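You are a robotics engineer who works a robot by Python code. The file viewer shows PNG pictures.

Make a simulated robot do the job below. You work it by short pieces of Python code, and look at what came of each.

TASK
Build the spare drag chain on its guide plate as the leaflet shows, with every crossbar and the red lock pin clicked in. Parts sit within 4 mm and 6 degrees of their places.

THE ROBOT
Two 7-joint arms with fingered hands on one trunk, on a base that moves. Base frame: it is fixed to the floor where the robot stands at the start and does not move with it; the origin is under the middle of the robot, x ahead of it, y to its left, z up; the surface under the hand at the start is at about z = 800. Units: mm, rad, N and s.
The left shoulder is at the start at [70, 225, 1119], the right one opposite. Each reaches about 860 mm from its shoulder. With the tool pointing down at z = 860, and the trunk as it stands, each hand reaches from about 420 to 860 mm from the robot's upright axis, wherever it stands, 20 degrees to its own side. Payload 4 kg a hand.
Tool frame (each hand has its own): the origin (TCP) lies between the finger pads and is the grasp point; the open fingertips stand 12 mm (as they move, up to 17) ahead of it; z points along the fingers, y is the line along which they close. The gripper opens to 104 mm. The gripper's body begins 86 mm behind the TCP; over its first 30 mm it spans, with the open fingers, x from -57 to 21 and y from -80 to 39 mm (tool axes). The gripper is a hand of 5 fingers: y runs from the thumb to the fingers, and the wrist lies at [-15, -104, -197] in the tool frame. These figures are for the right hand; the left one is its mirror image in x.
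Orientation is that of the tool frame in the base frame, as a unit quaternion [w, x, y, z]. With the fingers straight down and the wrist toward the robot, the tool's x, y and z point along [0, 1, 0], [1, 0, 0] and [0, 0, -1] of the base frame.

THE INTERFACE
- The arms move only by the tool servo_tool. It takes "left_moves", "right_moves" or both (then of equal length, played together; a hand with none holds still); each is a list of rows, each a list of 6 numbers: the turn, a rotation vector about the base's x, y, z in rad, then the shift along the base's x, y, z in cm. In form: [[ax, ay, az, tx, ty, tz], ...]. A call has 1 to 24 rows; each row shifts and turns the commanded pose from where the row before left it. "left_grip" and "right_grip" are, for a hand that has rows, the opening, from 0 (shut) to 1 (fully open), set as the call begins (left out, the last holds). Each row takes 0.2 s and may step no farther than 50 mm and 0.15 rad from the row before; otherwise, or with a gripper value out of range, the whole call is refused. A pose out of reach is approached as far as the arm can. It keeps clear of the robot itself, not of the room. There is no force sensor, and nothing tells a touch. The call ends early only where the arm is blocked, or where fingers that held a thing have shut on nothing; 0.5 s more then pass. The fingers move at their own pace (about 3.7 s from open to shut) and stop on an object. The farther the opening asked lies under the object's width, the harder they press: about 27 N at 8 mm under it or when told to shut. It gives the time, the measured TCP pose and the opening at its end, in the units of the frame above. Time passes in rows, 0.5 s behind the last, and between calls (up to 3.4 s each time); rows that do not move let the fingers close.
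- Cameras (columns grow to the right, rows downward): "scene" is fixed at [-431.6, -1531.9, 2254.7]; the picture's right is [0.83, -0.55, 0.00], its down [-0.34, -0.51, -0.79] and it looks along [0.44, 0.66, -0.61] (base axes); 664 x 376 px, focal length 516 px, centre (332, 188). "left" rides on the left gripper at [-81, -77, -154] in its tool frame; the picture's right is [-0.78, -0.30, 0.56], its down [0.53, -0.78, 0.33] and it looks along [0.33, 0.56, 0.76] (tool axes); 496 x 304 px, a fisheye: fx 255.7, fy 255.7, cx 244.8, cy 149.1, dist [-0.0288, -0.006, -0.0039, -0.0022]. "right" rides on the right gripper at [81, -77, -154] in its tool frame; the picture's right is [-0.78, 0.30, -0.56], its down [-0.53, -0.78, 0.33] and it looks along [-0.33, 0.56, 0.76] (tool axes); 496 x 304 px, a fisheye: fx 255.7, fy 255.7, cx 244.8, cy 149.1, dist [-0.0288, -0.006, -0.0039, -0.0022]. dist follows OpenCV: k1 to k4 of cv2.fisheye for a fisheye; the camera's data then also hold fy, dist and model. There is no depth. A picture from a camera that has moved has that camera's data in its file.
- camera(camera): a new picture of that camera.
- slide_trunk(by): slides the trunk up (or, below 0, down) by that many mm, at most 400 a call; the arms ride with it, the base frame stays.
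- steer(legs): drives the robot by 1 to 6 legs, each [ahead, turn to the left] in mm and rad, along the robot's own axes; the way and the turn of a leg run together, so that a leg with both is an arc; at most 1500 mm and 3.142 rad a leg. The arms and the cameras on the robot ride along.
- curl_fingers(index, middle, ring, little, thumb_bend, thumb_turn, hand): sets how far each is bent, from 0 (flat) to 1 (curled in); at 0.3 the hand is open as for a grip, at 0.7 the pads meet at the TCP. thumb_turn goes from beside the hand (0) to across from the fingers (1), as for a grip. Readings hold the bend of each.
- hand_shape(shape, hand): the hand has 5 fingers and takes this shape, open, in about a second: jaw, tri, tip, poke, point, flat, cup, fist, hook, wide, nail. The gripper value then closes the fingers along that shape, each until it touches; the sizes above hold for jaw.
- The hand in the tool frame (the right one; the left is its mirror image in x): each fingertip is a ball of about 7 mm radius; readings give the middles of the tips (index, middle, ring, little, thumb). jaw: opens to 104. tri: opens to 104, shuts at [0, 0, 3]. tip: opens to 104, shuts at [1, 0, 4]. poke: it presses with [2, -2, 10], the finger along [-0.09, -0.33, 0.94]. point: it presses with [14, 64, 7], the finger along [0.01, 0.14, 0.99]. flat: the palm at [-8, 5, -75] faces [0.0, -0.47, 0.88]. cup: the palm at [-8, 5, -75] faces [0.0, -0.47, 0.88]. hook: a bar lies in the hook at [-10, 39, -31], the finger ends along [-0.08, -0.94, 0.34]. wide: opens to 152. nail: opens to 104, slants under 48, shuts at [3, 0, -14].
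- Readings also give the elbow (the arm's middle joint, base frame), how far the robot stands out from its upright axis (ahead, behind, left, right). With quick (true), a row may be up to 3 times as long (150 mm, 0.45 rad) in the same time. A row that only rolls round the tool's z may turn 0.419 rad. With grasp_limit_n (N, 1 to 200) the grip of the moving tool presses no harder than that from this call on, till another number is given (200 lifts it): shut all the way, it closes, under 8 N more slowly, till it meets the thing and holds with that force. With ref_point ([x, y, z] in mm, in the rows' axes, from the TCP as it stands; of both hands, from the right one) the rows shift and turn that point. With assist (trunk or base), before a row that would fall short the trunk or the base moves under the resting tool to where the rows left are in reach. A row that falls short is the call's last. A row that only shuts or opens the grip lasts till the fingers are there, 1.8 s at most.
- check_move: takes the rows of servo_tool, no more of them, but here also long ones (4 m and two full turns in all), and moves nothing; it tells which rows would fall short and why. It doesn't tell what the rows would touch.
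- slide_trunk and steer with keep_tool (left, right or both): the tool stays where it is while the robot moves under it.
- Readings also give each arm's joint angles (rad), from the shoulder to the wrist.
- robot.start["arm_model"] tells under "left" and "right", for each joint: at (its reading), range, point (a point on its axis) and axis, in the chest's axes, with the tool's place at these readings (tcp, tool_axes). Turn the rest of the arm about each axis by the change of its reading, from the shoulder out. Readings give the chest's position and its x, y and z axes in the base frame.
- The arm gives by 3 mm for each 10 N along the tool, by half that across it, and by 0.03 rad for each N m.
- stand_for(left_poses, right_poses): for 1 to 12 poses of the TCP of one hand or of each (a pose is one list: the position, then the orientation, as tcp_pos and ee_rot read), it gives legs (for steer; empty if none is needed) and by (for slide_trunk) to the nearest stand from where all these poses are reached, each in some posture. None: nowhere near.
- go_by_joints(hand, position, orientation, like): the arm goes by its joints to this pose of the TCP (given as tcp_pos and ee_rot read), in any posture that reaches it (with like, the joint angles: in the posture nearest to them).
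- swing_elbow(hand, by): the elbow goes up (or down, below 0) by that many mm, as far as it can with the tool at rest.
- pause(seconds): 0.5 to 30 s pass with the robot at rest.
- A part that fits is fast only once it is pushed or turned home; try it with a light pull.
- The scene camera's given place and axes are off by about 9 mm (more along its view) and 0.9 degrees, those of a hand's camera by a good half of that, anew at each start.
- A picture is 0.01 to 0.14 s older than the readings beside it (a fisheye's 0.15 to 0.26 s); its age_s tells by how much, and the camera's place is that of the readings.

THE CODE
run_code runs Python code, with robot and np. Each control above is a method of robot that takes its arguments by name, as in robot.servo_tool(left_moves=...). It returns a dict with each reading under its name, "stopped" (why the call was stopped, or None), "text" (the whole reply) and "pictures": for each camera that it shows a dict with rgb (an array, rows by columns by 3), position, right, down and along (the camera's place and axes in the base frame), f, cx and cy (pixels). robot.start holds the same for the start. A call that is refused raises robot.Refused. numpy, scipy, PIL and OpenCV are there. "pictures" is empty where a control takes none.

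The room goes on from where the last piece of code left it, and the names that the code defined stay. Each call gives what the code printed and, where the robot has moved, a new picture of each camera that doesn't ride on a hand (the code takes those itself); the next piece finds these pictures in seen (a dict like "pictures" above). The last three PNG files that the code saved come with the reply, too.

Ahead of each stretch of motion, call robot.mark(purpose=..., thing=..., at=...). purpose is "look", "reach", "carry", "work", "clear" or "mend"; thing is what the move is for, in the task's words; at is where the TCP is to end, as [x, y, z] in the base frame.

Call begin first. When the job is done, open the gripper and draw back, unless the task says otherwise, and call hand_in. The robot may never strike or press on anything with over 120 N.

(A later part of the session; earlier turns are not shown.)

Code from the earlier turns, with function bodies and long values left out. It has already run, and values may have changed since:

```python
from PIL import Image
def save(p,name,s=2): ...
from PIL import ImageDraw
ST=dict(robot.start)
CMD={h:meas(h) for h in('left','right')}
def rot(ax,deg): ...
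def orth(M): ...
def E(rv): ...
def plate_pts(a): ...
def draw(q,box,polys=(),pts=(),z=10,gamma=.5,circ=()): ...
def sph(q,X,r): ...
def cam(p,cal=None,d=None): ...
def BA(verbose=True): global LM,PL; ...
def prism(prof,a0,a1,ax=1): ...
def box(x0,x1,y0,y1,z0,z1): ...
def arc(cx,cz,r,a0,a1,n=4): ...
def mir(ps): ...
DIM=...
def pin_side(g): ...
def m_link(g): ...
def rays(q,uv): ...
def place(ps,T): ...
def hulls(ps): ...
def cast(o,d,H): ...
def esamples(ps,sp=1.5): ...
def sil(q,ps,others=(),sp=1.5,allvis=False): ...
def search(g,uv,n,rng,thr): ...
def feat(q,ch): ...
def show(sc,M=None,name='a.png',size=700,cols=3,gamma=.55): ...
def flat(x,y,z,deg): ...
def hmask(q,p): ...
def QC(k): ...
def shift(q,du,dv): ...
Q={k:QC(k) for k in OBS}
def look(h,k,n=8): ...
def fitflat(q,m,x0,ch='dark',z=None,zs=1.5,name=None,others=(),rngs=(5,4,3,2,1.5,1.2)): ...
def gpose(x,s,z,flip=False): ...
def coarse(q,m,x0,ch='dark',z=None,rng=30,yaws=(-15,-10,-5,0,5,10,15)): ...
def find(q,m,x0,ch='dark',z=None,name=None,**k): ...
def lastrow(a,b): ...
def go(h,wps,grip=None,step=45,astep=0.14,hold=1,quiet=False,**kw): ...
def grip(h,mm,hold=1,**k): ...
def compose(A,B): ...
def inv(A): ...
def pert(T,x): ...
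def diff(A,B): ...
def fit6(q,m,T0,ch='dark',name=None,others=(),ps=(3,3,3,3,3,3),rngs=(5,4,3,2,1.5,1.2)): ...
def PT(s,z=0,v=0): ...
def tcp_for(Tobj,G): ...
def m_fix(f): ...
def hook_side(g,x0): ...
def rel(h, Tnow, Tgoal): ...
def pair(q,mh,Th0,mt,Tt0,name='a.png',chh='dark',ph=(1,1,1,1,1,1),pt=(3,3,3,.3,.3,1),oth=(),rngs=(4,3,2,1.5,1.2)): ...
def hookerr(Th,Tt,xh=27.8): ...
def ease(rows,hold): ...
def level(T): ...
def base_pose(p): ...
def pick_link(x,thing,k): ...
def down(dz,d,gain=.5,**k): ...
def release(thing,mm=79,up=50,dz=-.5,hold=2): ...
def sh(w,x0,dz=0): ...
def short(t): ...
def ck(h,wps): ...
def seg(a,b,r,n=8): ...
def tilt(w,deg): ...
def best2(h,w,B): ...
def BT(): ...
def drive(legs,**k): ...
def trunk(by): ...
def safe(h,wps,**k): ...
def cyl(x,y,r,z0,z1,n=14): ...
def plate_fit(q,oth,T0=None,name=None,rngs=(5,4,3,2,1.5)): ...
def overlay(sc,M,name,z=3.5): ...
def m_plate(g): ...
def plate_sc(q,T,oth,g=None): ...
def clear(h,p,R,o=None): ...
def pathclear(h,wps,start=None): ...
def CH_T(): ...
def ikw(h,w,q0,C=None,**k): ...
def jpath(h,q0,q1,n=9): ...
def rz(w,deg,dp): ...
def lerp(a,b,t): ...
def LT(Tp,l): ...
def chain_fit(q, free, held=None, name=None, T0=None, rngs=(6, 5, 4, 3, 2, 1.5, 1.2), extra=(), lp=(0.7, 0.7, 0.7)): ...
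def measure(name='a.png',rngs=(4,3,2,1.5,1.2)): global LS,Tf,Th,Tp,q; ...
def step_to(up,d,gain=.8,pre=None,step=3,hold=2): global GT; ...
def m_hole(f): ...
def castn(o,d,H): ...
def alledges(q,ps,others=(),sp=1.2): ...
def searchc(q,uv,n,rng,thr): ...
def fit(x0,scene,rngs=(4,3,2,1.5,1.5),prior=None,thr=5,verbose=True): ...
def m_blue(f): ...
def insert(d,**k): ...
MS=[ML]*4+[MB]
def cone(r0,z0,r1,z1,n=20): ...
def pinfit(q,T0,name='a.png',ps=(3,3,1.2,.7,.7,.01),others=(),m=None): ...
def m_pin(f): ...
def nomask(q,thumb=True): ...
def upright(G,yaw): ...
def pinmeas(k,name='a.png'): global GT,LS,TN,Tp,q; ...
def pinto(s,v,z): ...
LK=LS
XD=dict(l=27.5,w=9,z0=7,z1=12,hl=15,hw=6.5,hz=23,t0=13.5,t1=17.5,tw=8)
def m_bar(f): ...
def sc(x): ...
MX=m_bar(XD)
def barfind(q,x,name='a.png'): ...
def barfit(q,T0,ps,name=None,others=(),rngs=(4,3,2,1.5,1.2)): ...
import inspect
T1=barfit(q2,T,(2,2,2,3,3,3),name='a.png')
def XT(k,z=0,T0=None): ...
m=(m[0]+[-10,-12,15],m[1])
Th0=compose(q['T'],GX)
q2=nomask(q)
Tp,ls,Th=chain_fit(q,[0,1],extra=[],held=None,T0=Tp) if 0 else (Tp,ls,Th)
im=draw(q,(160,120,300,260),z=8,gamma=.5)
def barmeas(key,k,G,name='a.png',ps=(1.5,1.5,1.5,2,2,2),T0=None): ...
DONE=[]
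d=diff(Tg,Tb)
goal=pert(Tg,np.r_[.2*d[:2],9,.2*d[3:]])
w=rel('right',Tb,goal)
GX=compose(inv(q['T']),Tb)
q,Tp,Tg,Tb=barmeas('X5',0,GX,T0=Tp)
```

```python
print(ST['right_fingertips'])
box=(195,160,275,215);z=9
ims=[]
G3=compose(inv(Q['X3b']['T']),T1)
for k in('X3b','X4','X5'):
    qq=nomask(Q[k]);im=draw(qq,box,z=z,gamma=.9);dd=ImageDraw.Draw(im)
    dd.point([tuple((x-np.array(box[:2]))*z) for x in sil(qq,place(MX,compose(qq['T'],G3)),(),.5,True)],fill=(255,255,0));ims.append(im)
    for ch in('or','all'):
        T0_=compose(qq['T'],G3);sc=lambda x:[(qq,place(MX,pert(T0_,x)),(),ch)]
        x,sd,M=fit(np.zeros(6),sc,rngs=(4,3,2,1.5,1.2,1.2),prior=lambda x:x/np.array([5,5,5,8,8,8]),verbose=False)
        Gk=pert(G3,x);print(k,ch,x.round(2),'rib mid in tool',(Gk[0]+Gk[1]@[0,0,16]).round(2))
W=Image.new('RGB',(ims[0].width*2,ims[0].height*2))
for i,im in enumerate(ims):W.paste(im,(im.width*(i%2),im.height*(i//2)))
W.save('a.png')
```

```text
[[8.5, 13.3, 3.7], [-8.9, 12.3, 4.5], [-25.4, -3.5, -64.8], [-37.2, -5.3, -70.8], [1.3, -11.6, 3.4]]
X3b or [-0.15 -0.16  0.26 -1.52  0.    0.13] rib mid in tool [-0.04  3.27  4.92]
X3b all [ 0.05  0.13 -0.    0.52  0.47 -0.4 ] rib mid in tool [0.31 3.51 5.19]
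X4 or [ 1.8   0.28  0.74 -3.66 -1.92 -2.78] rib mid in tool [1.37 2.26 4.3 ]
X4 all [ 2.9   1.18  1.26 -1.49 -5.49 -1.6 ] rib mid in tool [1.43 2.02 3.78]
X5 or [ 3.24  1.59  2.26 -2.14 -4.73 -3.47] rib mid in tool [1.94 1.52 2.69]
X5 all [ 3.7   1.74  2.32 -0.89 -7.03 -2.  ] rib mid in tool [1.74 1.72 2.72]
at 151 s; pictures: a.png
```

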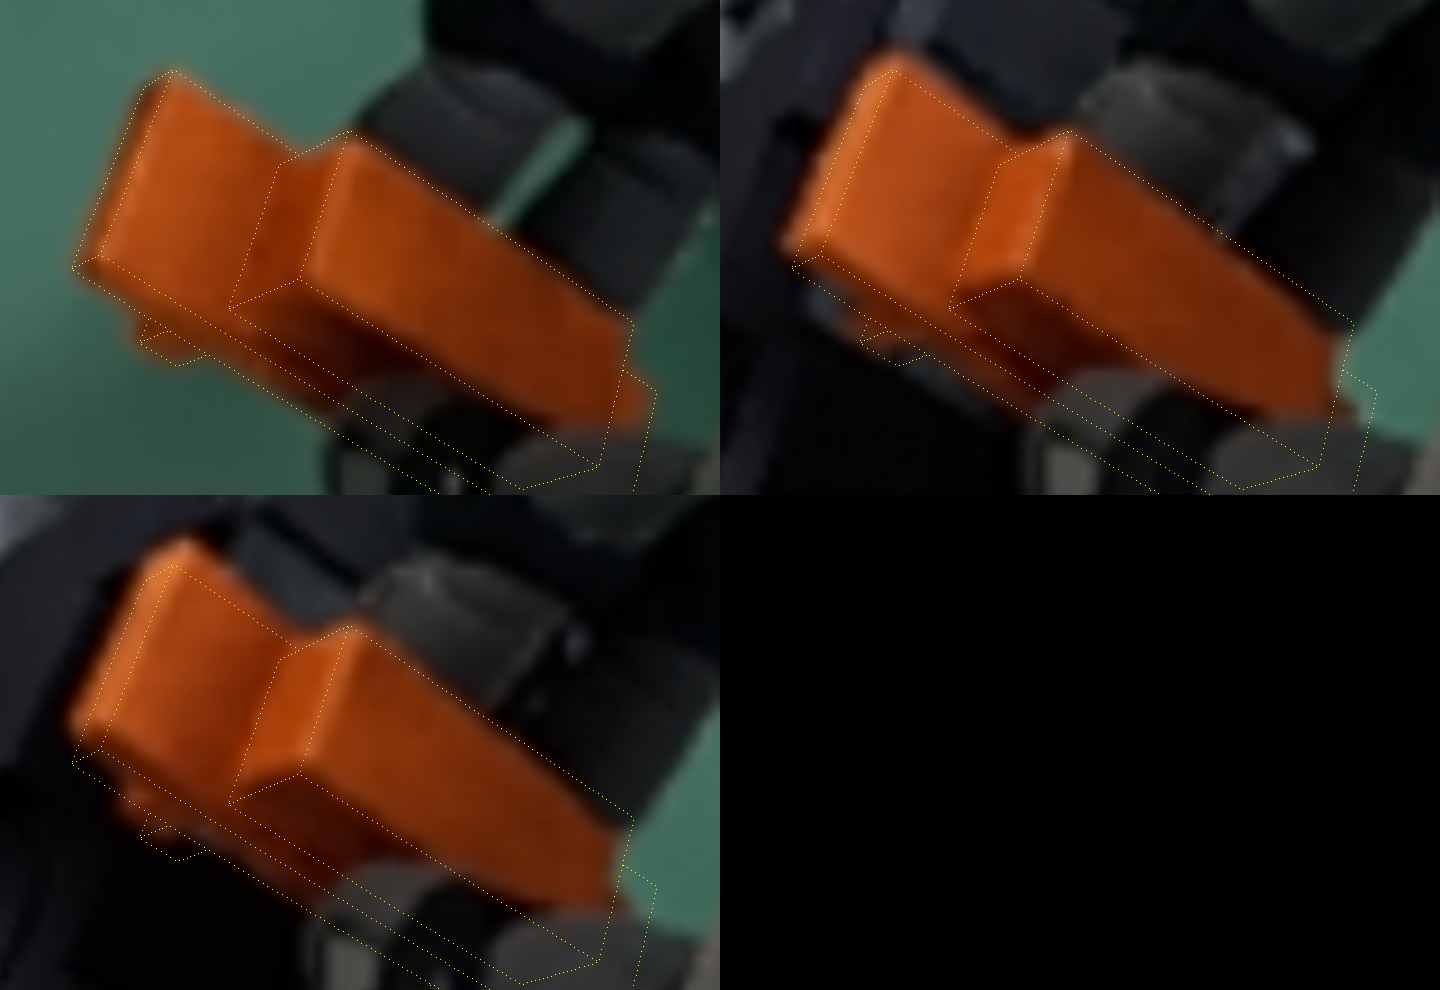

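```python
d=diff(Tg,Tb)
g1=pert(Tg,np.r_[0,0.1,7.5,0,0.3,0]);g2=pert(Tg,np.r_[0,0.1,3.5,0,0.3,0])
w1=rel('right',Tb,g1);w2=rel('right',Tb,g2);print(w1[0]-CMD['right'][0])
GX=compose(inv(q['T']),Tb)
go('right',[w1,w2],step=4.5,hold=2)
q,Tp,Tg,Tb=barmeas('X6',0,GX,T0=Tp)
print(ST['right_fingertips'])
```

```text
[ 0.17   1.25  -3.013]
right tcp [434.  102.5 862.1] err [ 2.365 -1.148  0.743] rot err deg [0.363 0.201 0.288] open 9.2 q [0.428, 0.567, -1.689, 2.149, 0.045, -0.864, 0.241] t 151.9
n [64, 149] rms px 0.22
bar [ 0.175  0.245  0.18   1.029 -2.024  1.233] [0.357 0.49  0.572 0.555 0.533 0.417]
Traceback (most recent call last):
  File "code63", line 33, in fit
    for q,ps,ot,ch in scene(x):
                      ~~~~~^^^
  File "code58", line 15, in sc
    out=plate_sc(q,Tp,sum(ms,[])+hp+ex);fx=out[-1][1]
  File "code50", line 11, in plate_sc
    g=g or PD;a,b,c=[place(m,T) for m in m_plate(g)];oth=list(oth)
                                         ~~~~~~~^^^
  File "code50", line 9, in m_plate
    return [box(-g['e'],g['L'],-w,w,-.3,0)],[cyl(x,y,g['sr'],0,g['sh']) for x in(i-g['e'],g['L']-i) for y in(i-w,w-i)]+[cyl(0,0,g['hr'],0,.05)],[p+[g['sf'],0,0] for p in MF]
            ~~~^^^^^^^^^^^^^^^^^^^^^^^^^^^
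TypeError: 'tuple' object is not callable
at 152 s; pictures: scene
```

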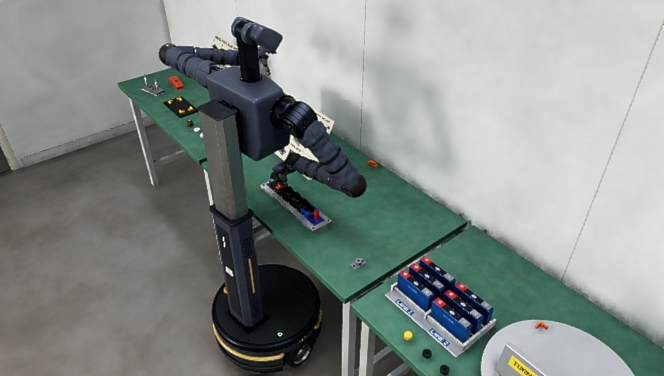

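```python
print(MX[0])
import linecache,re
found=None
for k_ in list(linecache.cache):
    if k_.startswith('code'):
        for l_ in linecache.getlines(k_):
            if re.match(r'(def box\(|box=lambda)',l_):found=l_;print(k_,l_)
exec(found)
q,Tp,Tg,Tb=barmeas('X6',0,GX,T0=Tp)
print(ST['right_fingertips'])
```

```text
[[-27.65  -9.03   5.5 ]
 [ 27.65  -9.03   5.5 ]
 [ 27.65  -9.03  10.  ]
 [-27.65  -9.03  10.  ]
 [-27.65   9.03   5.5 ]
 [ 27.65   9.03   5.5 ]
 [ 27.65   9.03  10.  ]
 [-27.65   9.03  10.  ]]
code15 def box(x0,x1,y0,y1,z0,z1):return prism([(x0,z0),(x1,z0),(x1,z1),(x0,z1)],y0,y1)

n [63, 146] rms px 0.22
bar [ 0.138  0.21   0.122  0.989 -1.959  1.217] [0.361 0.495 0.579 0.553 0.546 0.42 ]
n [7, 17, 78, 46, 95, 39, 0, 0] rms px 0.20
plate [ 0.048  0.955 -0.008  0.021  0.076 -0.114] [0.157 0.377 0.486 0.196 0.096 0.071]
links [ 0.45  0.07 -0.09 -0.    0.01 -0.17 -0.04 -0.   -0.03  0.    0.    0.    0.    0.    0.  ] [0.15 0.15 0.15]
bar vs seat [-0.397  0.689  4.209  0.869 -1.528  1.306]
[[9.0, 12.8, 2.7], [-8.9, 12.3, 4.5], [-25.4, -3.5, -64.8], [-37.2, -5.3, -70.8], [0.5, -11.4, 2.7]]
at 152 s; pictures: a.png
```

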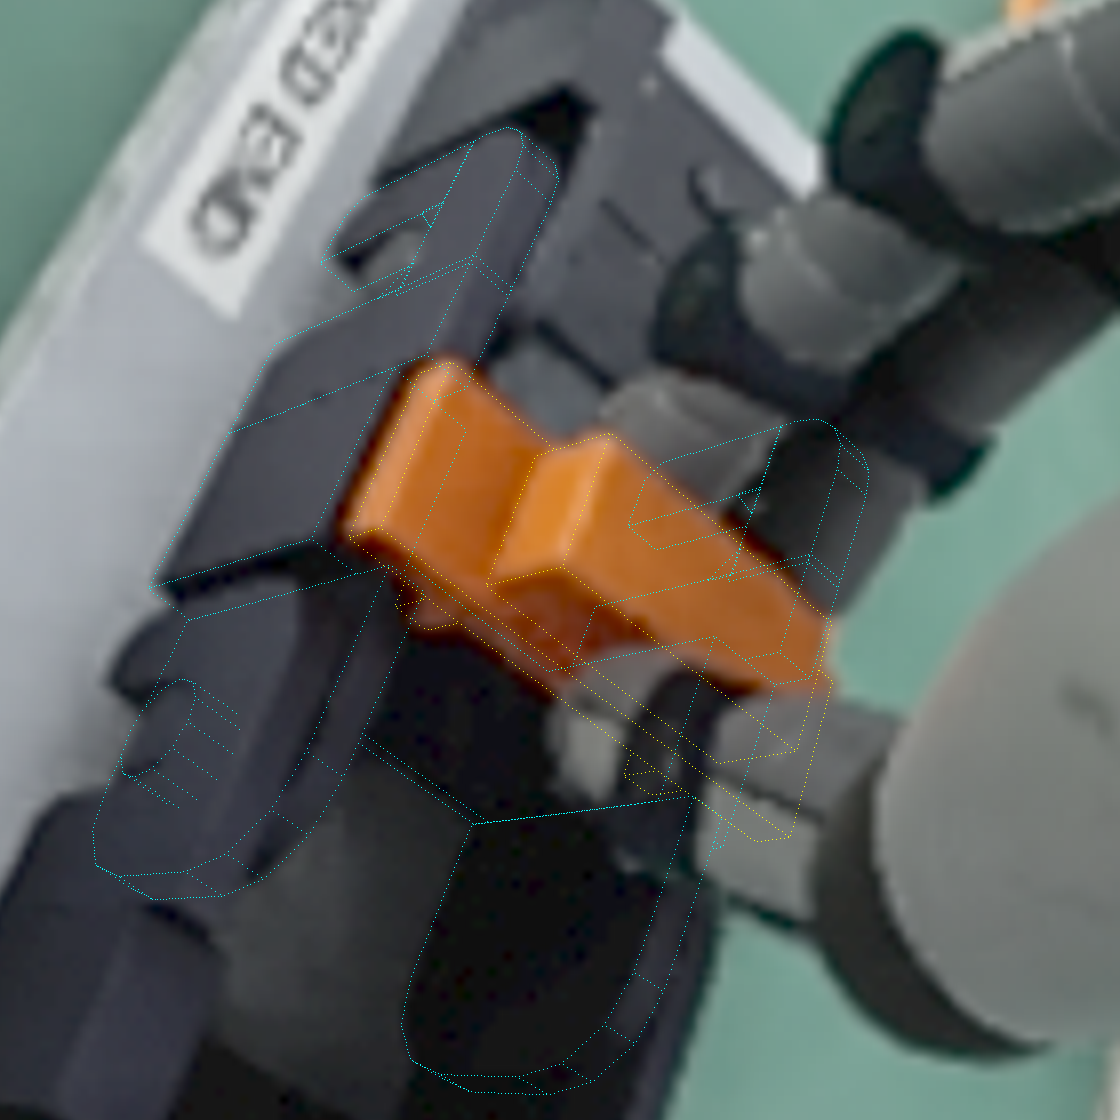

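```python
d=diff(Tg,Tb)
w=rel('right',Tb,pert(Tg,np.r_[.5*d[:2],-1,.5*d[3:]]));print(w[0]-CMD['right'][0])
GX=compose(inv(q['T']),Tb)
robot.mark(purpose='work',thing='first crossbar',at=(w[0]+[0,0,-6]).tolist())
go('right',[w],step=3,hold=2)
q,Tp,Tg,Tb=barmeas('X7',0,GX,T0=Tp)
print(ST['right_fingertips'])
```

```text
[-0.501  0.107 -5.194]
right tcp [433.9 104.2 859.7] err [2.766 0.445 3.537] rot err deg [0.062 0.391 0.471] open 9.8 q [0.41, 0.564, -1.684, 2.14, 0.014, -0.86, 0.248] t 152.8
n [66, 145] rms px 0.22
bar [ 0.148  1.112  1.458  3.33  -4.406  1.386] [0.413 0.479 0.524 0.551 0.444 0.411]
n [6, 17, 79, 55, 93, 32, 0, 0] rms px 0.19
plate [-0.372  0.419 -1.693 -0.052  0.002 -0.019] [0.173 0.393 0.493 0.187 0.101 0.074]
links [ 0.42  0.22  0.14  0.01  0.05  0.14 -0.04  0.02 -0.02  0.    0.    0.    0.    0.    0.  ] [0.15 0.15 0.15]
bar vs seat [-0.648  0.786  2.746  3.855 -5.28   1.881]
[[6.6, 11.7, 3.3], [-9.6, 13.4, 4.4], [-25.4, -3.5, -64.8], [-37.2, -5.3, -70.8], [-1.1, -11.6, 1.7]]
at 153 s; pictures: scene, a.png
```

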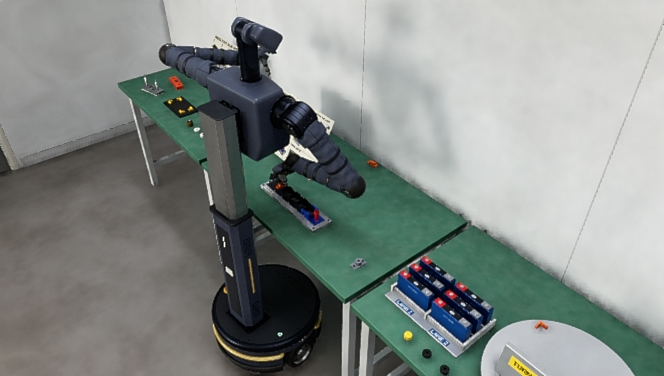

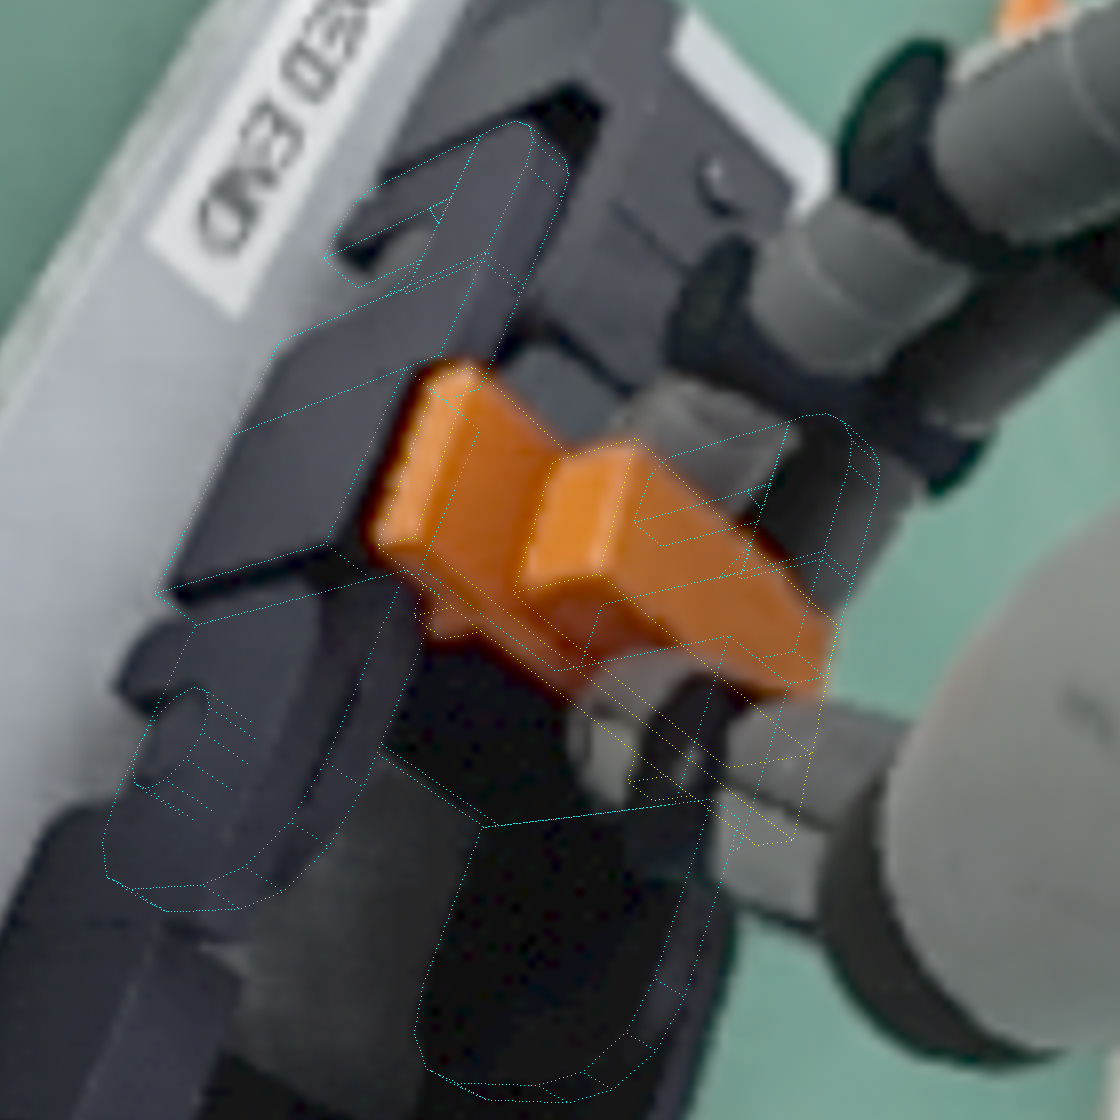

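```python
p,R=CMD['right']
dp=Tg[1]@[0.3,-1.0,0]
R2=rot('z',-2.2)@R
GX=compose(inv(q['T']),Tb)
go('right',[(p+[0,0,2.5]+.3*dp,lerp((p,R),(p,R2),.3)[1]),(p+[0,0,2.5]+dp,R2),(p+dp,R2)],step=3,hold=2)
q,Tp,Tg,Tb=barmeas('X8',0,GX,T0=Tp)
print(ST['right_fingertips'])
```

```text
right tcp [433.6 104.7 859.5] err [ 2.833 -0.032  3.342] rot err deg [0.237 0.48  0.729] open 9.4 q [0.38, 0.564, -1.667, 2.14, -0.017, -0.873, 0.274] t 154.1
n [66, 147] rms px 0.21
bar [ 0.458  0.956  0.717  1.186 -0.283  1.575] [0.457 0.517 0.468 0.603 0.409 0.401]
n [6, 19, 77, 46, 87, 26, 0, 0] rms px 0.21
plate [ 0.267  0.529  0.783 -0.358  0.129 -0.189] [0.173 0.417 0.502 0.203 0.099 0.078]
links [ 0.73  0.46 -0.03  0.26  0.14 -0.07 -0.05  0.01 -0.01  0.    0.    0.    0.    0.    0.  ] [0.15 0.15 0.15]
bar vs seat [-0.088  1.363  3.309  4.705 -6.061  1.77 ]
[[6.6, 11.7, 3.3], [-10.7, 13.1, 3.8], [-25.4, -3.5, -64.8], [-37.2, -5.3, -70.8], [-1.1, -11.6, 1.7]]
at 154 s; pictures: scene, a.png
```

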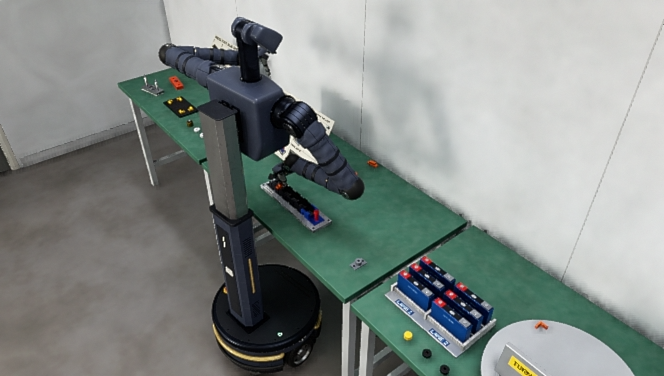

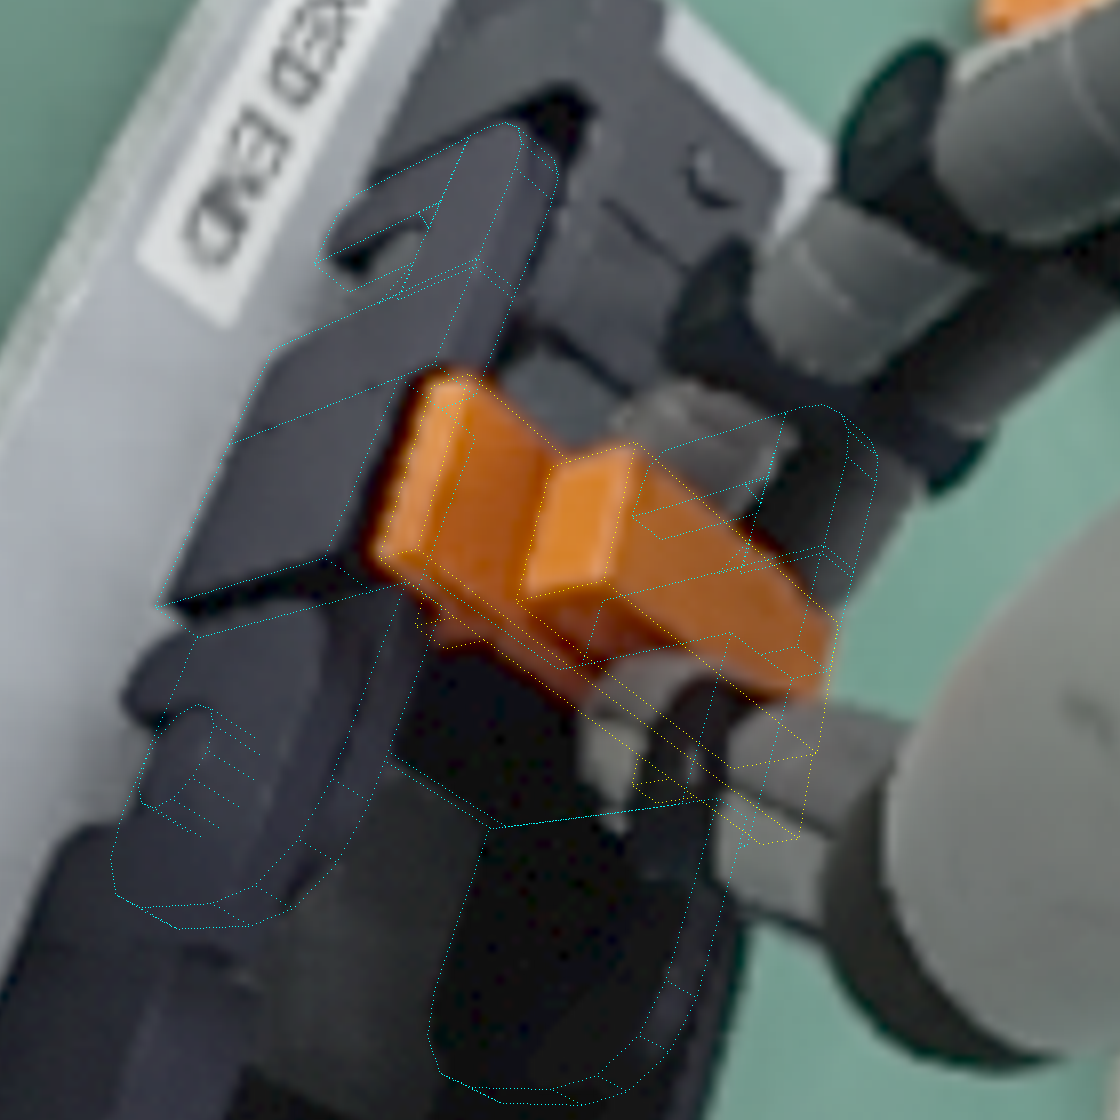

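```python
GX=compose(inv(q['T']),Tb)
print('tips in bar',[(inv(GX)[0]+inv(GX)[1]@np.array(t)).round(1) for t in np.array(ST['right_fingertips'])[[0,1,4]]])
w=rel('right',Tb,pert(Tg,np.r_[0.3,0.7,6.6,1.5,-1.5,1.0]));w=(w[0]+[0,0,2.6],w[1]);print(w[0]-CMD['right'][0])
robot.mark(purpose='mend',thing='first crossbar',at=w[0].tolist())
safe('right',[w],step=4,hold=2)
q,Tp,Tg,Tb=barmeas('X9',0,GX,T0=Tp)
print(ST['right_fingertips'])
GX=compose(inv(q['T']),Tb)
print('tips in bar',[(inv(GX)[0]+inv(GX)[1]@np.array(t)).round(1) for t in np.array(ST['right_fingertips'])[[0,1,4]]])
```

```text
tips in bar [array([  5.6, -10.9,  13.8]), array([-11.2, -11.5,  18.2]), array([-1.3, 12.7, 13.6])]
[-1.944 -0.58   6.075]
right tcp [431.7 103.  863.1] err [ 2.877 -1.152  0.866] rot err deg [ 0.27  -0.021  0.638] open 9.0 q [0.297, 0.59, -1.653, 2.154, -0.211, -0.84, 0.3] t 155.3
n [66, 145] rms px 0.23
bar [ 0.483  0.355 -0.282 -1.039  2.153  0.345] [0.481 0.548 0.524 0.529 0.486 0.449]
n [5, 20, 80, 48, 84, 26, 0, 0] rms px 0.19
plate [-0.218  0.344  2.043  0.279  0.061  0.014] [0.212 0.468 0.48  0.168 0.098 0.088]
links [ 0.73  0.54 -0.31  0.05  0.1   0.11 -0.02 -0.01 -0.01  0.    0.    0.    0.    0.    0.  ] [0.15 0.15 0.15]
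bar vs seat [0.604 1.305 6.817 0.362 1.057 1.579]
[[9.2, 12.5, 3.5], [-6.0, 11.8, 3.7], [-25.4, -3.5, -64.8], [-37.2, -5.3, -70.8], [0.0, -10.9, 2.9]]
tips in bar [array([  7. , -12.5,  13.4]), array([ -7.8, -11. ,  16.7]), array([-1.4, 11.2, 12.7])]
at 155 s; pictures: scene, a.png
```

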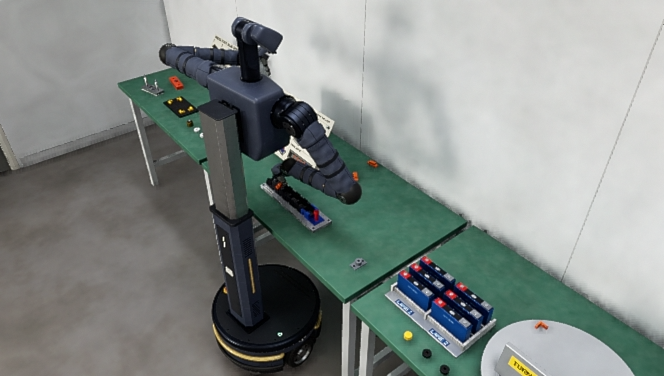

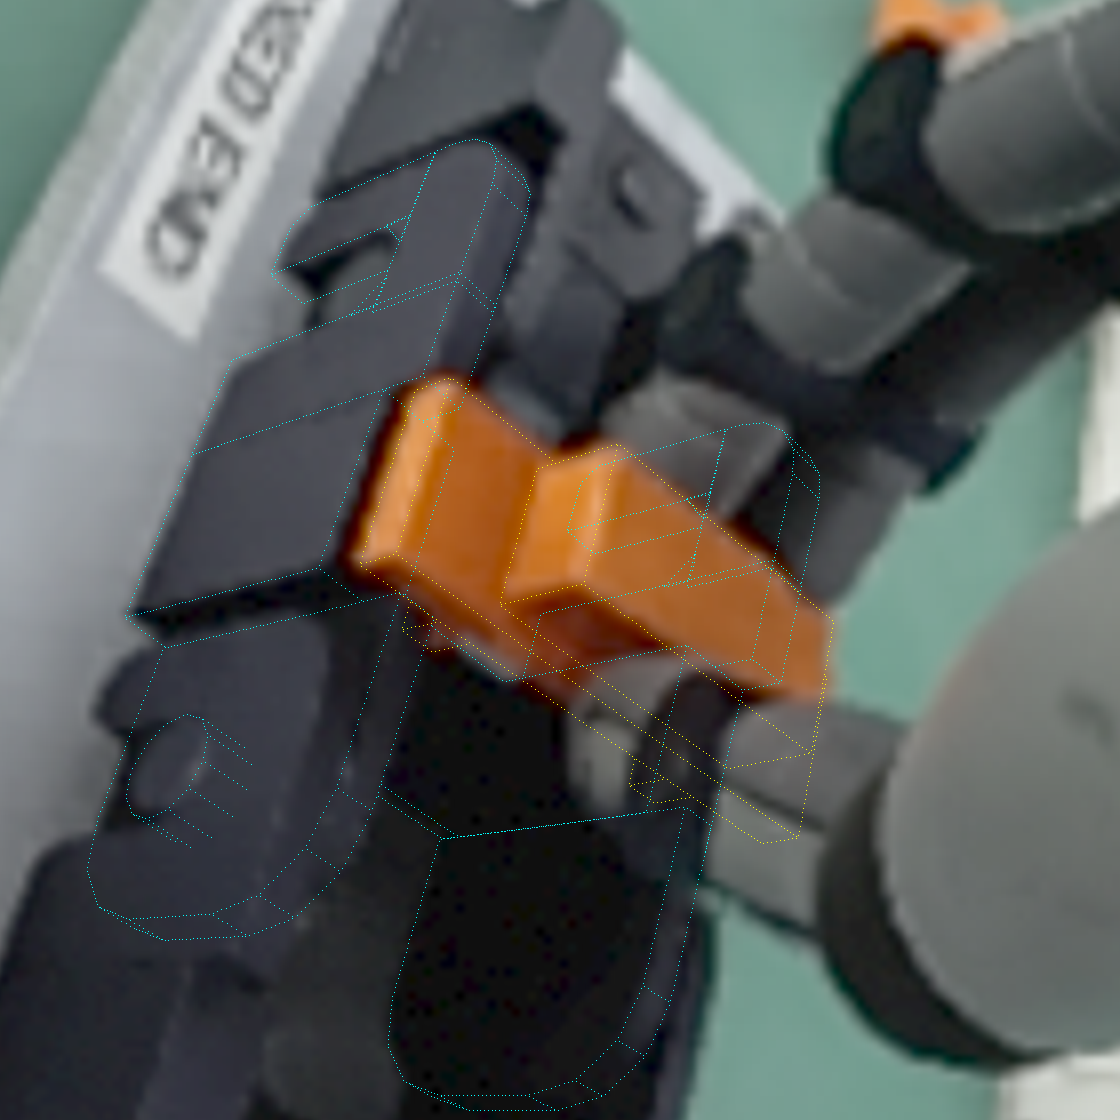

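```python
LK[0]=LK[0]+[.6,.3,0]
w1=rel('right',Tb,pert(Tg,np.r_[0.2,-0.4,6.8,0.3,0.5,-0.2]));w2=(w1[0]+[0,0,-4.5],w1[1])
robot.mark(purpose='carry',thing='first crossbar',at=w2[0].tolist())
go('right',[w1,w2],step=2.5,hold=2)
q,Tp,Tg,Tb=barmeas('X10',0,GX,T0=Tp)
def tips():
    print('tips in bar',[(inv(GX)[0]+inv(GX)[1]@np.array(t)).round(1) for t in np.array(ST['right_fingertips'])[[0,1,4]]])
GX=compose(inv(q['T']),Tb);tips()
```

```text
right tcp [433.8 104.4 862.4] err [ 4.551 -1.37   4.725] rot err deg [0.315 0.017 0.736] open 9.0 q [0.283, 0.581, -1.639, 2.145, -0.22, -0.848, 0.318] t 156.4
n [64, 147] rms px 0.23
bar [ 1.541  0.782  0.144  0.392 -2.755  1.36 ] [0.448 0.495 0.505 0.513 0.464 0.429]
n [5, 20, 90, 42, 89, 17, 0, 0] rms px 0.19
plate [ 0.182  2.036 -2.016  0.128  0.063 -0.182] [0.221 0.542 0.481 0.169 0.099 0.101]
links [ 0.24  0.26 -0.34 -0.    0.12 -0.03 -0.01  0.01 -0.    0.    0.    0.    0.    0.    0.  ] [0.15 0.15 0.15]
bar vs seat [ 0.258  0.801  5.474  0.622 -2.143  1.392]
tips in bar [array([  6.7, -11.6,  13.4]), array([ -8.8, -11.5,  17. ]), array([-1.9, 11.9, 12.8])]
at 156 s; pictures: scene, a.png
```

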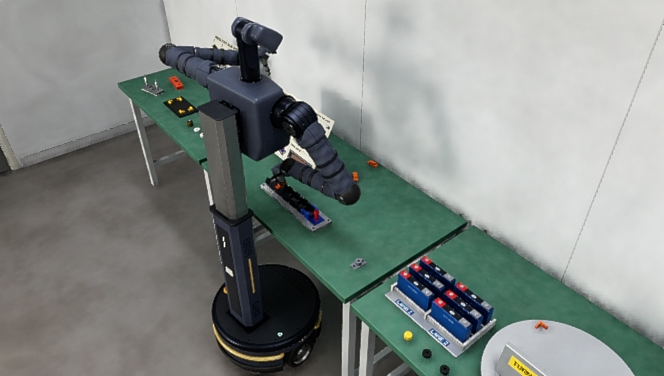

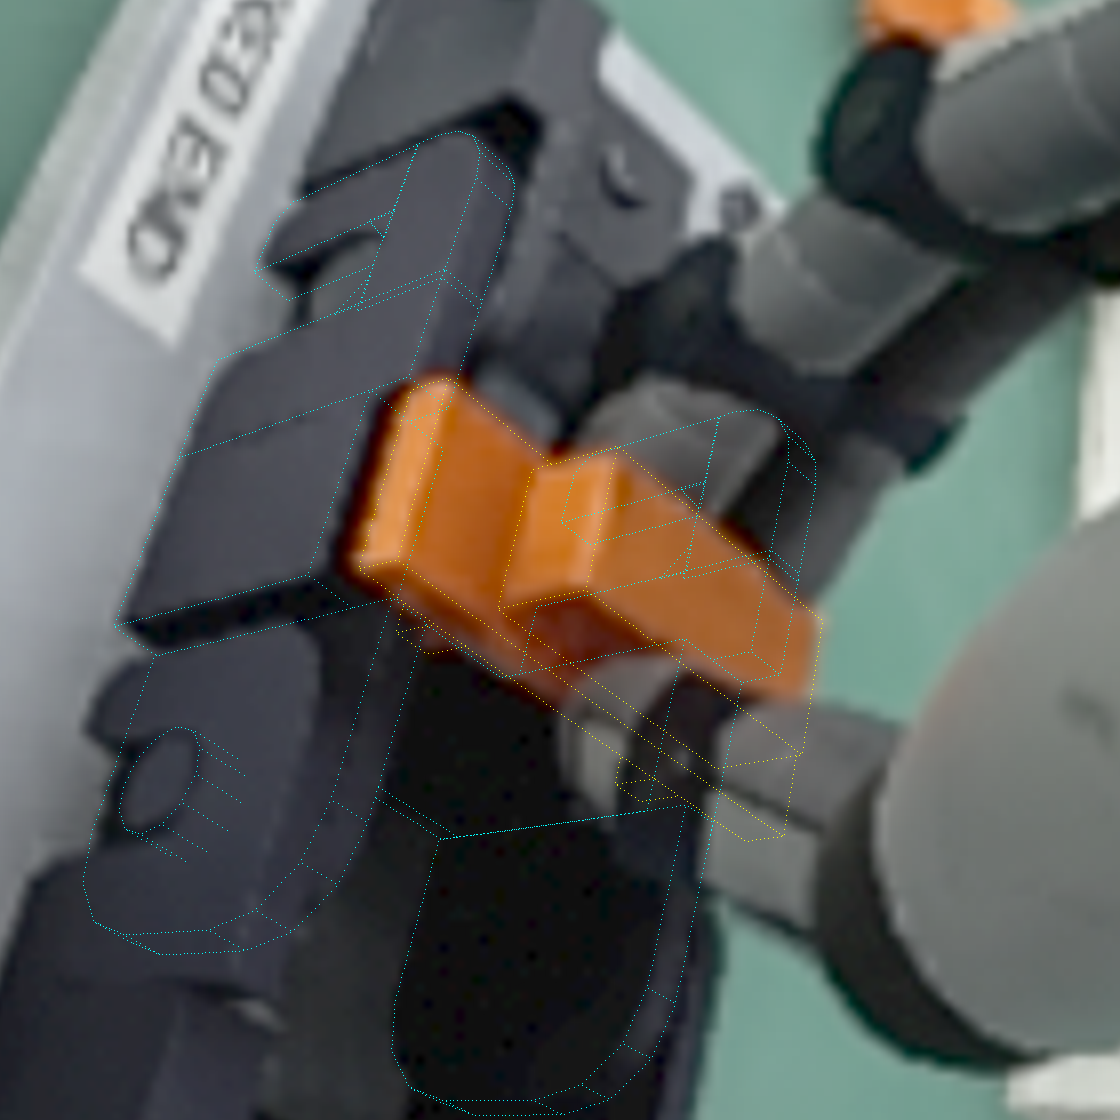

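```python
p,R=CMD['right']
robot.mark(purpose='mend',thing='first crossbar',at=(p+[0,0,6.5]).tolist())
go('right',[(p+[0.3,0,6.5],R)],step=4,hold=2)
q,Tp,Tg,Tb=barmeas('X11',0,GX,T0=Tp)
GX=compose(inv(q['T']),Tb);tips()
```

```text
right tcp [432.1 105.5 863.8] err [ 2.551 -0.27  -0.375] rot err deg [-0.153  0.005  0.793] open 9.0 q [0.283, 0.581, -1.641, 2.15, -0.216, -0.855, 0.312] t 157.6
n [57, 149] rms px 0.20
bar [-0.975 -0.528 -0.778 -3.258  5.983 -2.902] [0.464 0.473 0.462 0.477 0.485 0.4  ]
n [5, 20, 79, 49, 86, 20, 0, 0] rms px 0.20
plate [ 0.849 -1.002  3.955 -0.018 -0.123 -0.1  ] [0.223 0.542 0.499 0.173 0.102 0.1  ]
links [ 0.18  0.19 -0.36  0.34  0.15 -0.09 -0.04  0.01  0.01  0.    0.    0.    0.    0.    0.  ] [0.15 0.15 0.15]
bar vs seat [ 0.91   0.857  5.642 -2.395  3.796 -1.392]
tips in bar [array([  6.8, -11.5,  14.3]), array([-11. , -11.5,  17.3]), array([-1.8, 10.8, 12.9])]
at 158 s; pictures: scene, a.png
```

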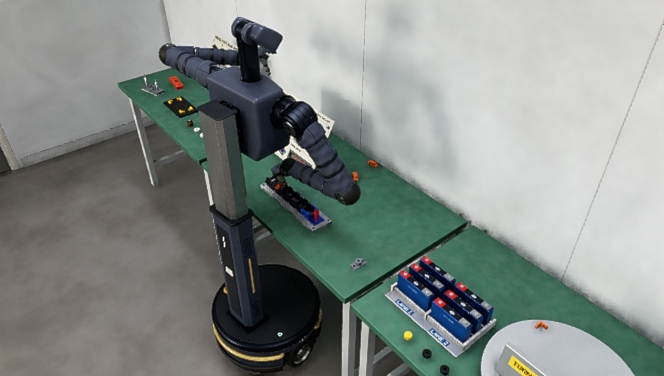

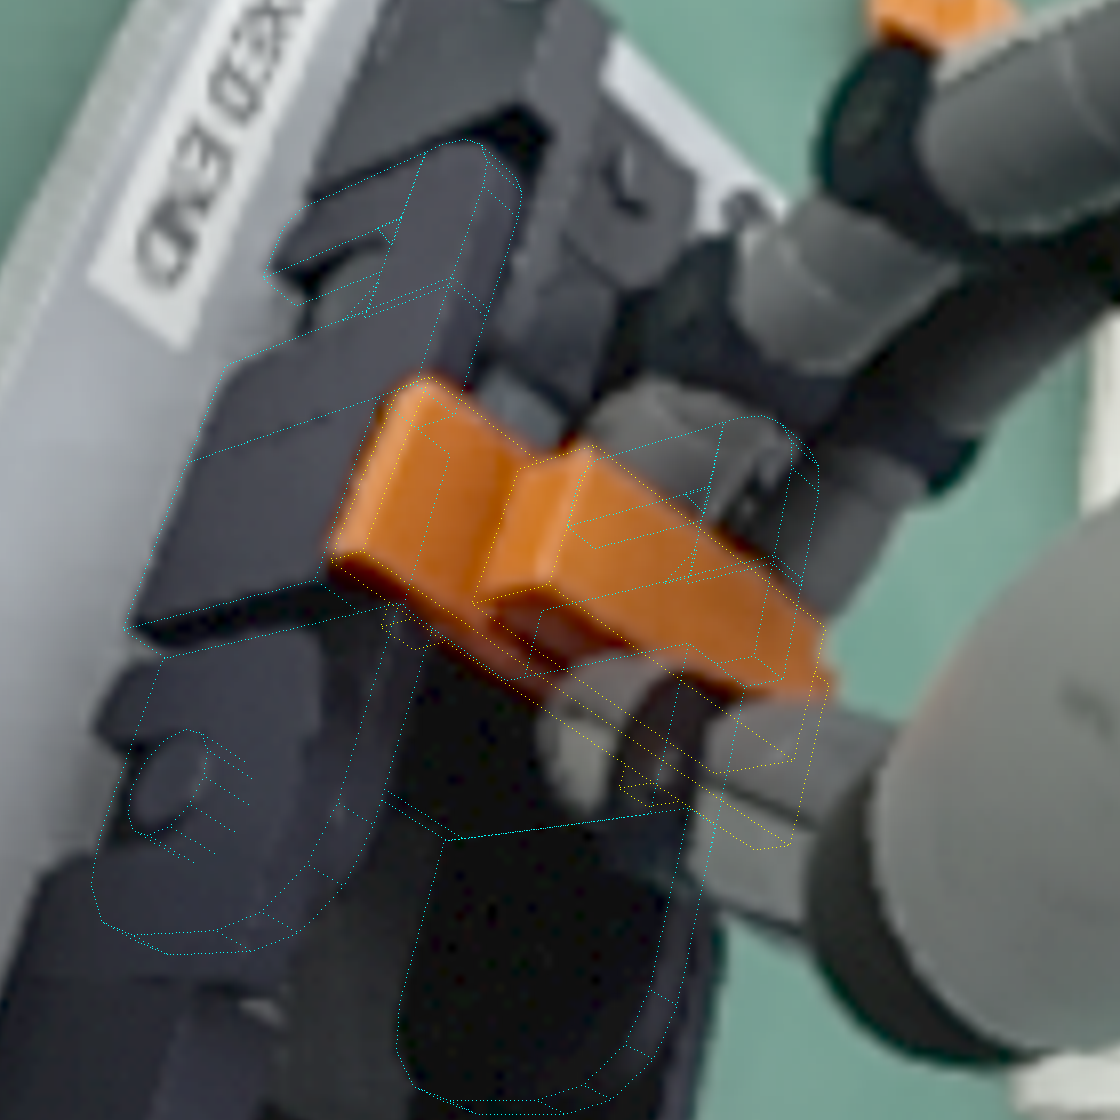

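```python
d=diff(Tg,Tb)
w1=rel('right',Tb,pert(Tg,d+[0,-0.6,0,0.5,0,1.3]));w2=rel('right',Tb,pert(Tg,d+[0,-0.6,-5,1,-2,1.3]))
robot.mark(purpose='carry',thing='first crossbar',at=w2[0].tolist())
go('right',[w1,w2],step=2,hold=2)
q,Tp,Tg,Tb=barmeas('X12',0,GX,T0=Tp)
GX=compose(inv(q['T']),Tb);tips()
```

```text
right tcp [432.6 104.3 859.5] err [ 2.48  -2.461  0.448] rot err deg [0.37  0.306 0.496] open 8.8 q [0.332, 0.576, -1.66, 2.138, -0.136, -0.845, 0.312] t 159.3
n [58, 140] rms px 0.22
bar [ 0.16  -0.256  0.358 -1.281 -2.218 -0.18 ] [0.391 0.503 0.566 0.539 0.497 0.416]
n [6, 19, 82, 45, 80, 19, 0, 0] rms px 0.19
plate [-0.149 -0.346 -0.895 -0.212  0.06   0.136] [0.199 0.489 0.489 0.183 0.099 0.091]
links [ 0.02  0.21 -0.6   0.26  0.18 -0.06 -0.02  0.01  0.01  0.    0.    0.    0.    0.    0.  ] [0.15 0.15 0.15]
bar vs seat [ 0.777  0.075  2.27  -2.891 -0.716 -0.216]
tips in bar [array([  5.2, -11.8,  13. ]), array([-12.2, -11.7,  17.5]), array([-1.5, 10.7, 12.9])]
at 159 s; pictures: scene, a.png
```

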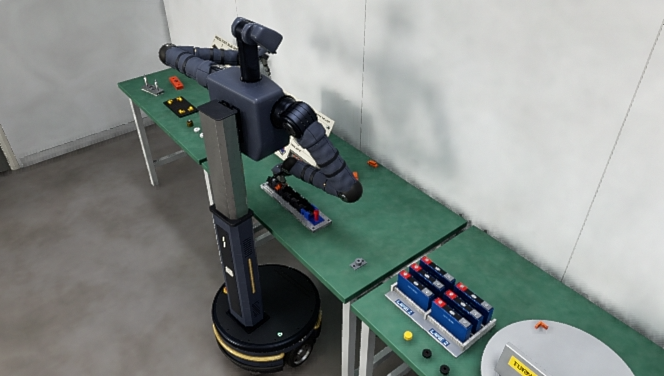

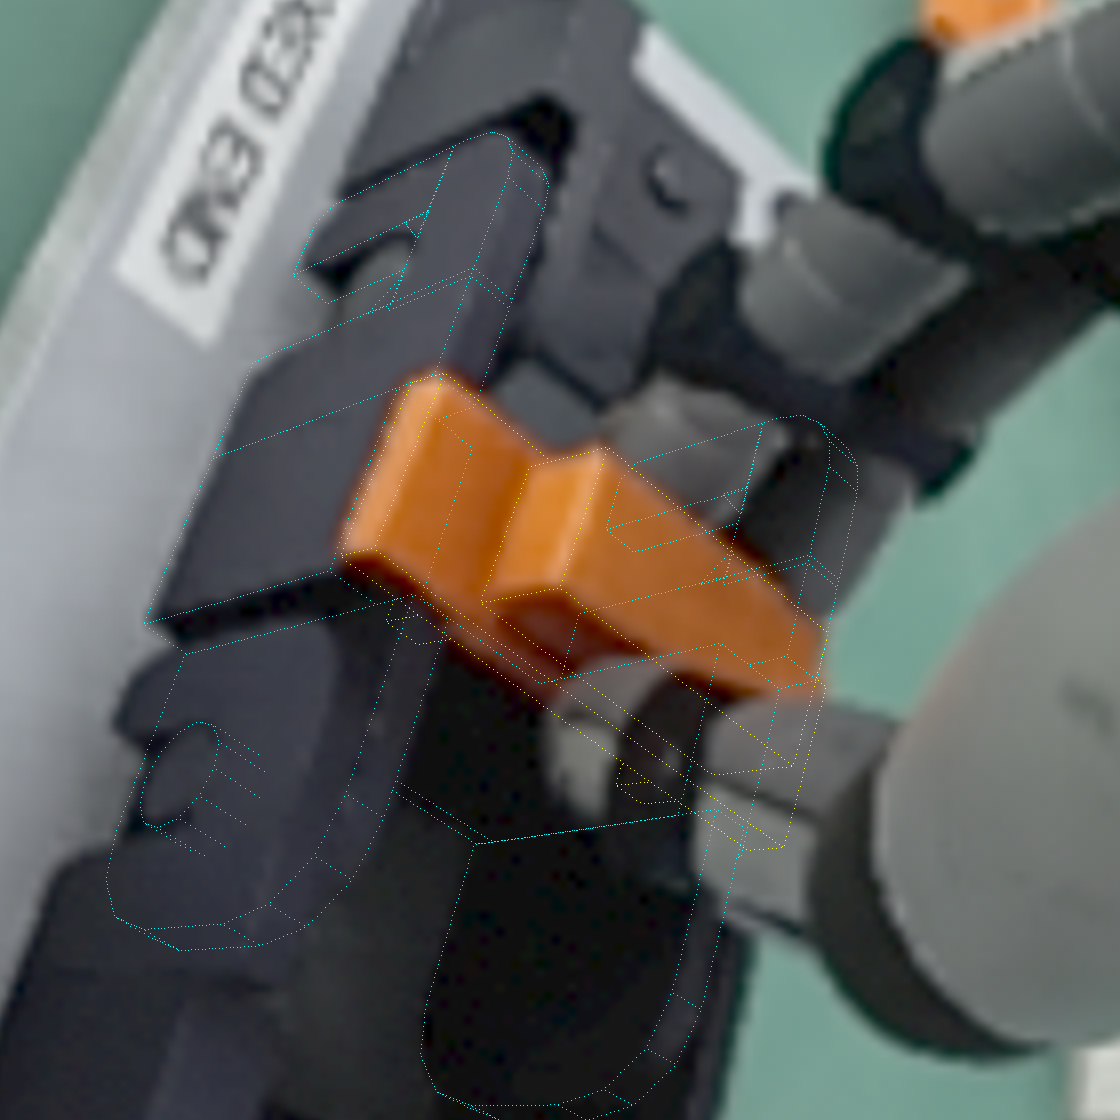

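```python
p,R=CMD['right'];P_in=(p.copy(),R.copy())
robot.mark(purpose='work',thing='first crossbar',at=(p+[0,0,-2]).tolist())
go('right',[(p+[0,-.5,-8],R)],step=2.7,hold=2)
q,Tp,Tg,Tb=barmeas('X13',0,GX,T0=Tp)
GX=compose(inv(q['T']),Tb);tips()
```

```text
right tcp [434.3 103.9 856.8] err [ 4.18  -2.361  5.748] rot err deg [0.5   0.088 0.381] open 8.4 q [0.326, 0.576, -1.656, 2.131, -0.145, -0.834, 0.314] t 160.4
n [58, 132] rms px 0.20
bar [-0.492  0.987  1.139  3.02  -0.644 -0.359] [0.405 0.505 0.576 0.533 0.507 0.452]
n [7, 19, 77, 50, 78, 21, 0, 0] rms px 0.21
plate [-0.59  -0.335 -3.864 -0.075  0.268 -0.019] [0.19  0.509 0.498 0.182 0.099 0.094]
links [ 0.1   0.18 -0.36  0.28  0.19  0.   -0.    0.02  0.02  0.    0.    0.    0.    0.    0.  ] [0.15 0.15 0.15]
bar vs seat [ 0.401  1.157  1.446 -0.176 -1.387 -0.794]
tips in bar [array([  8.2, -12.9,  12.8]), array([-10.8, -12.2,  17.2]), array([-2.6, 10.5, 11.7])]
at 160 s; pictures: scene, a.png
```

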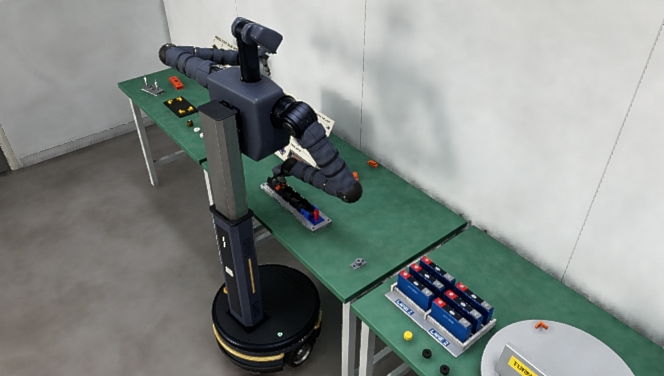

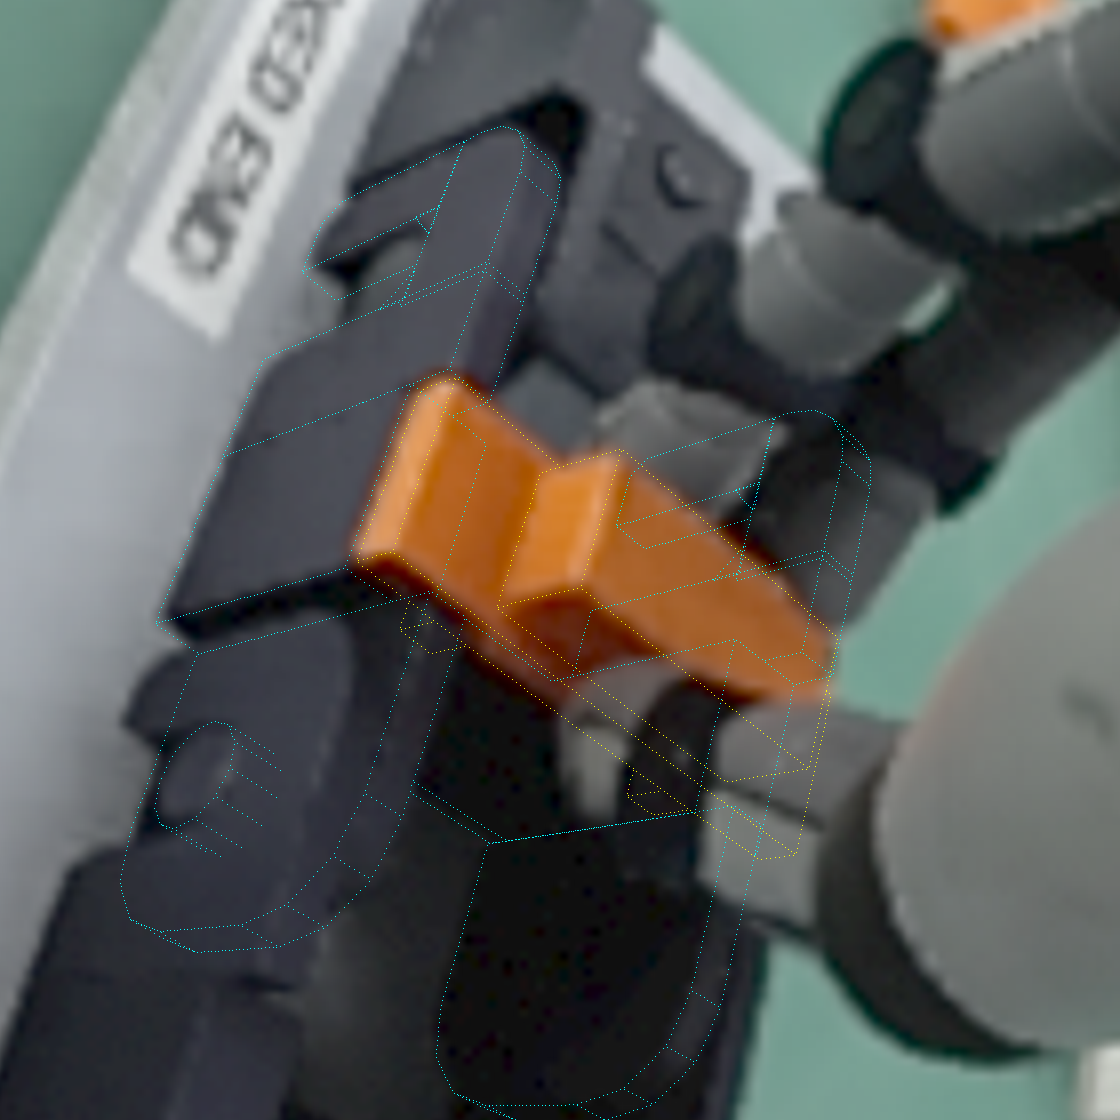

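```python
p,R=CMD['right']
go('right',[(p+[0,0,-3.5],R)],step=3.5,hold=1)
go('right',[(P_in[0]+[0,-.7,3.5],R)],step=5,hold=2)
q,Tp,Tg,Tb=barmeas('X14',0,GX,T0=Tp)
tips()
Tl=fit6(q,MS[0],LT(Tp,LK[0]),others=place(MX,Tb)+place(MS[1],LT(Tp,LK[1])),ps=(.5,.5,3,3,3,.5),rngs=(4,3,2,1.5,1.2))
```

```text
right tcp [432.  105.7 856.5] err [ 1.88  -0.561  8.948] rot err deg [0.728 0.093 0.405] open 10.3 q [0.323, 0.576, -1.656, 2.128, -0.152, -0.833, 0.316] t 161.3
right tcp [433.2 104.6 861.7] err [ 3.08  -1.461 -0.852] rot err deg [0.145 0.188 0.465] open 9.3 q [0.328, 0.578, -1.655, 2.15, -0.136, -0.857, 0.307] t 162.6
n [61, 138] rms px 0.21
bar [-0.422 -0.557 -0.461  1.14   1.856  0.83 ] [0.407 0.484 0.496 0.497 0.442 0.372]
n [6, 19, 76, 44, 68, 23, 0, 0] rms px 0.25
plate [ 0.269 -0.901  8.265 -0.1    0.324  0.198] [0.228 0.632 0.654 0.19  0.12  0.113]
links [ 0.13 -2.23 -0.33  0.04 -0.97 -1.7   0.06  0.08  0.02  0.    0.    0.    0.    0.    0.  ] [0.15 0.15 0.15]
bar vs seat [ 2.548  1.228  4.318  0.749  0.324 -0.156]
tips in bar [array([  6.2, -13.9,  12.4]), array([ -8.8, -12.8,  15.1]), array([-3. , 10.4, 12.7])]
n [70] rms px 0.20
fit6 [ 0.16  -0.288  4.189 -0.574 -0.73   0.028] [0.322 0.279 0.38  0.649 0.731 0.387]
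at 163 s; pictures: scene, a.png
```

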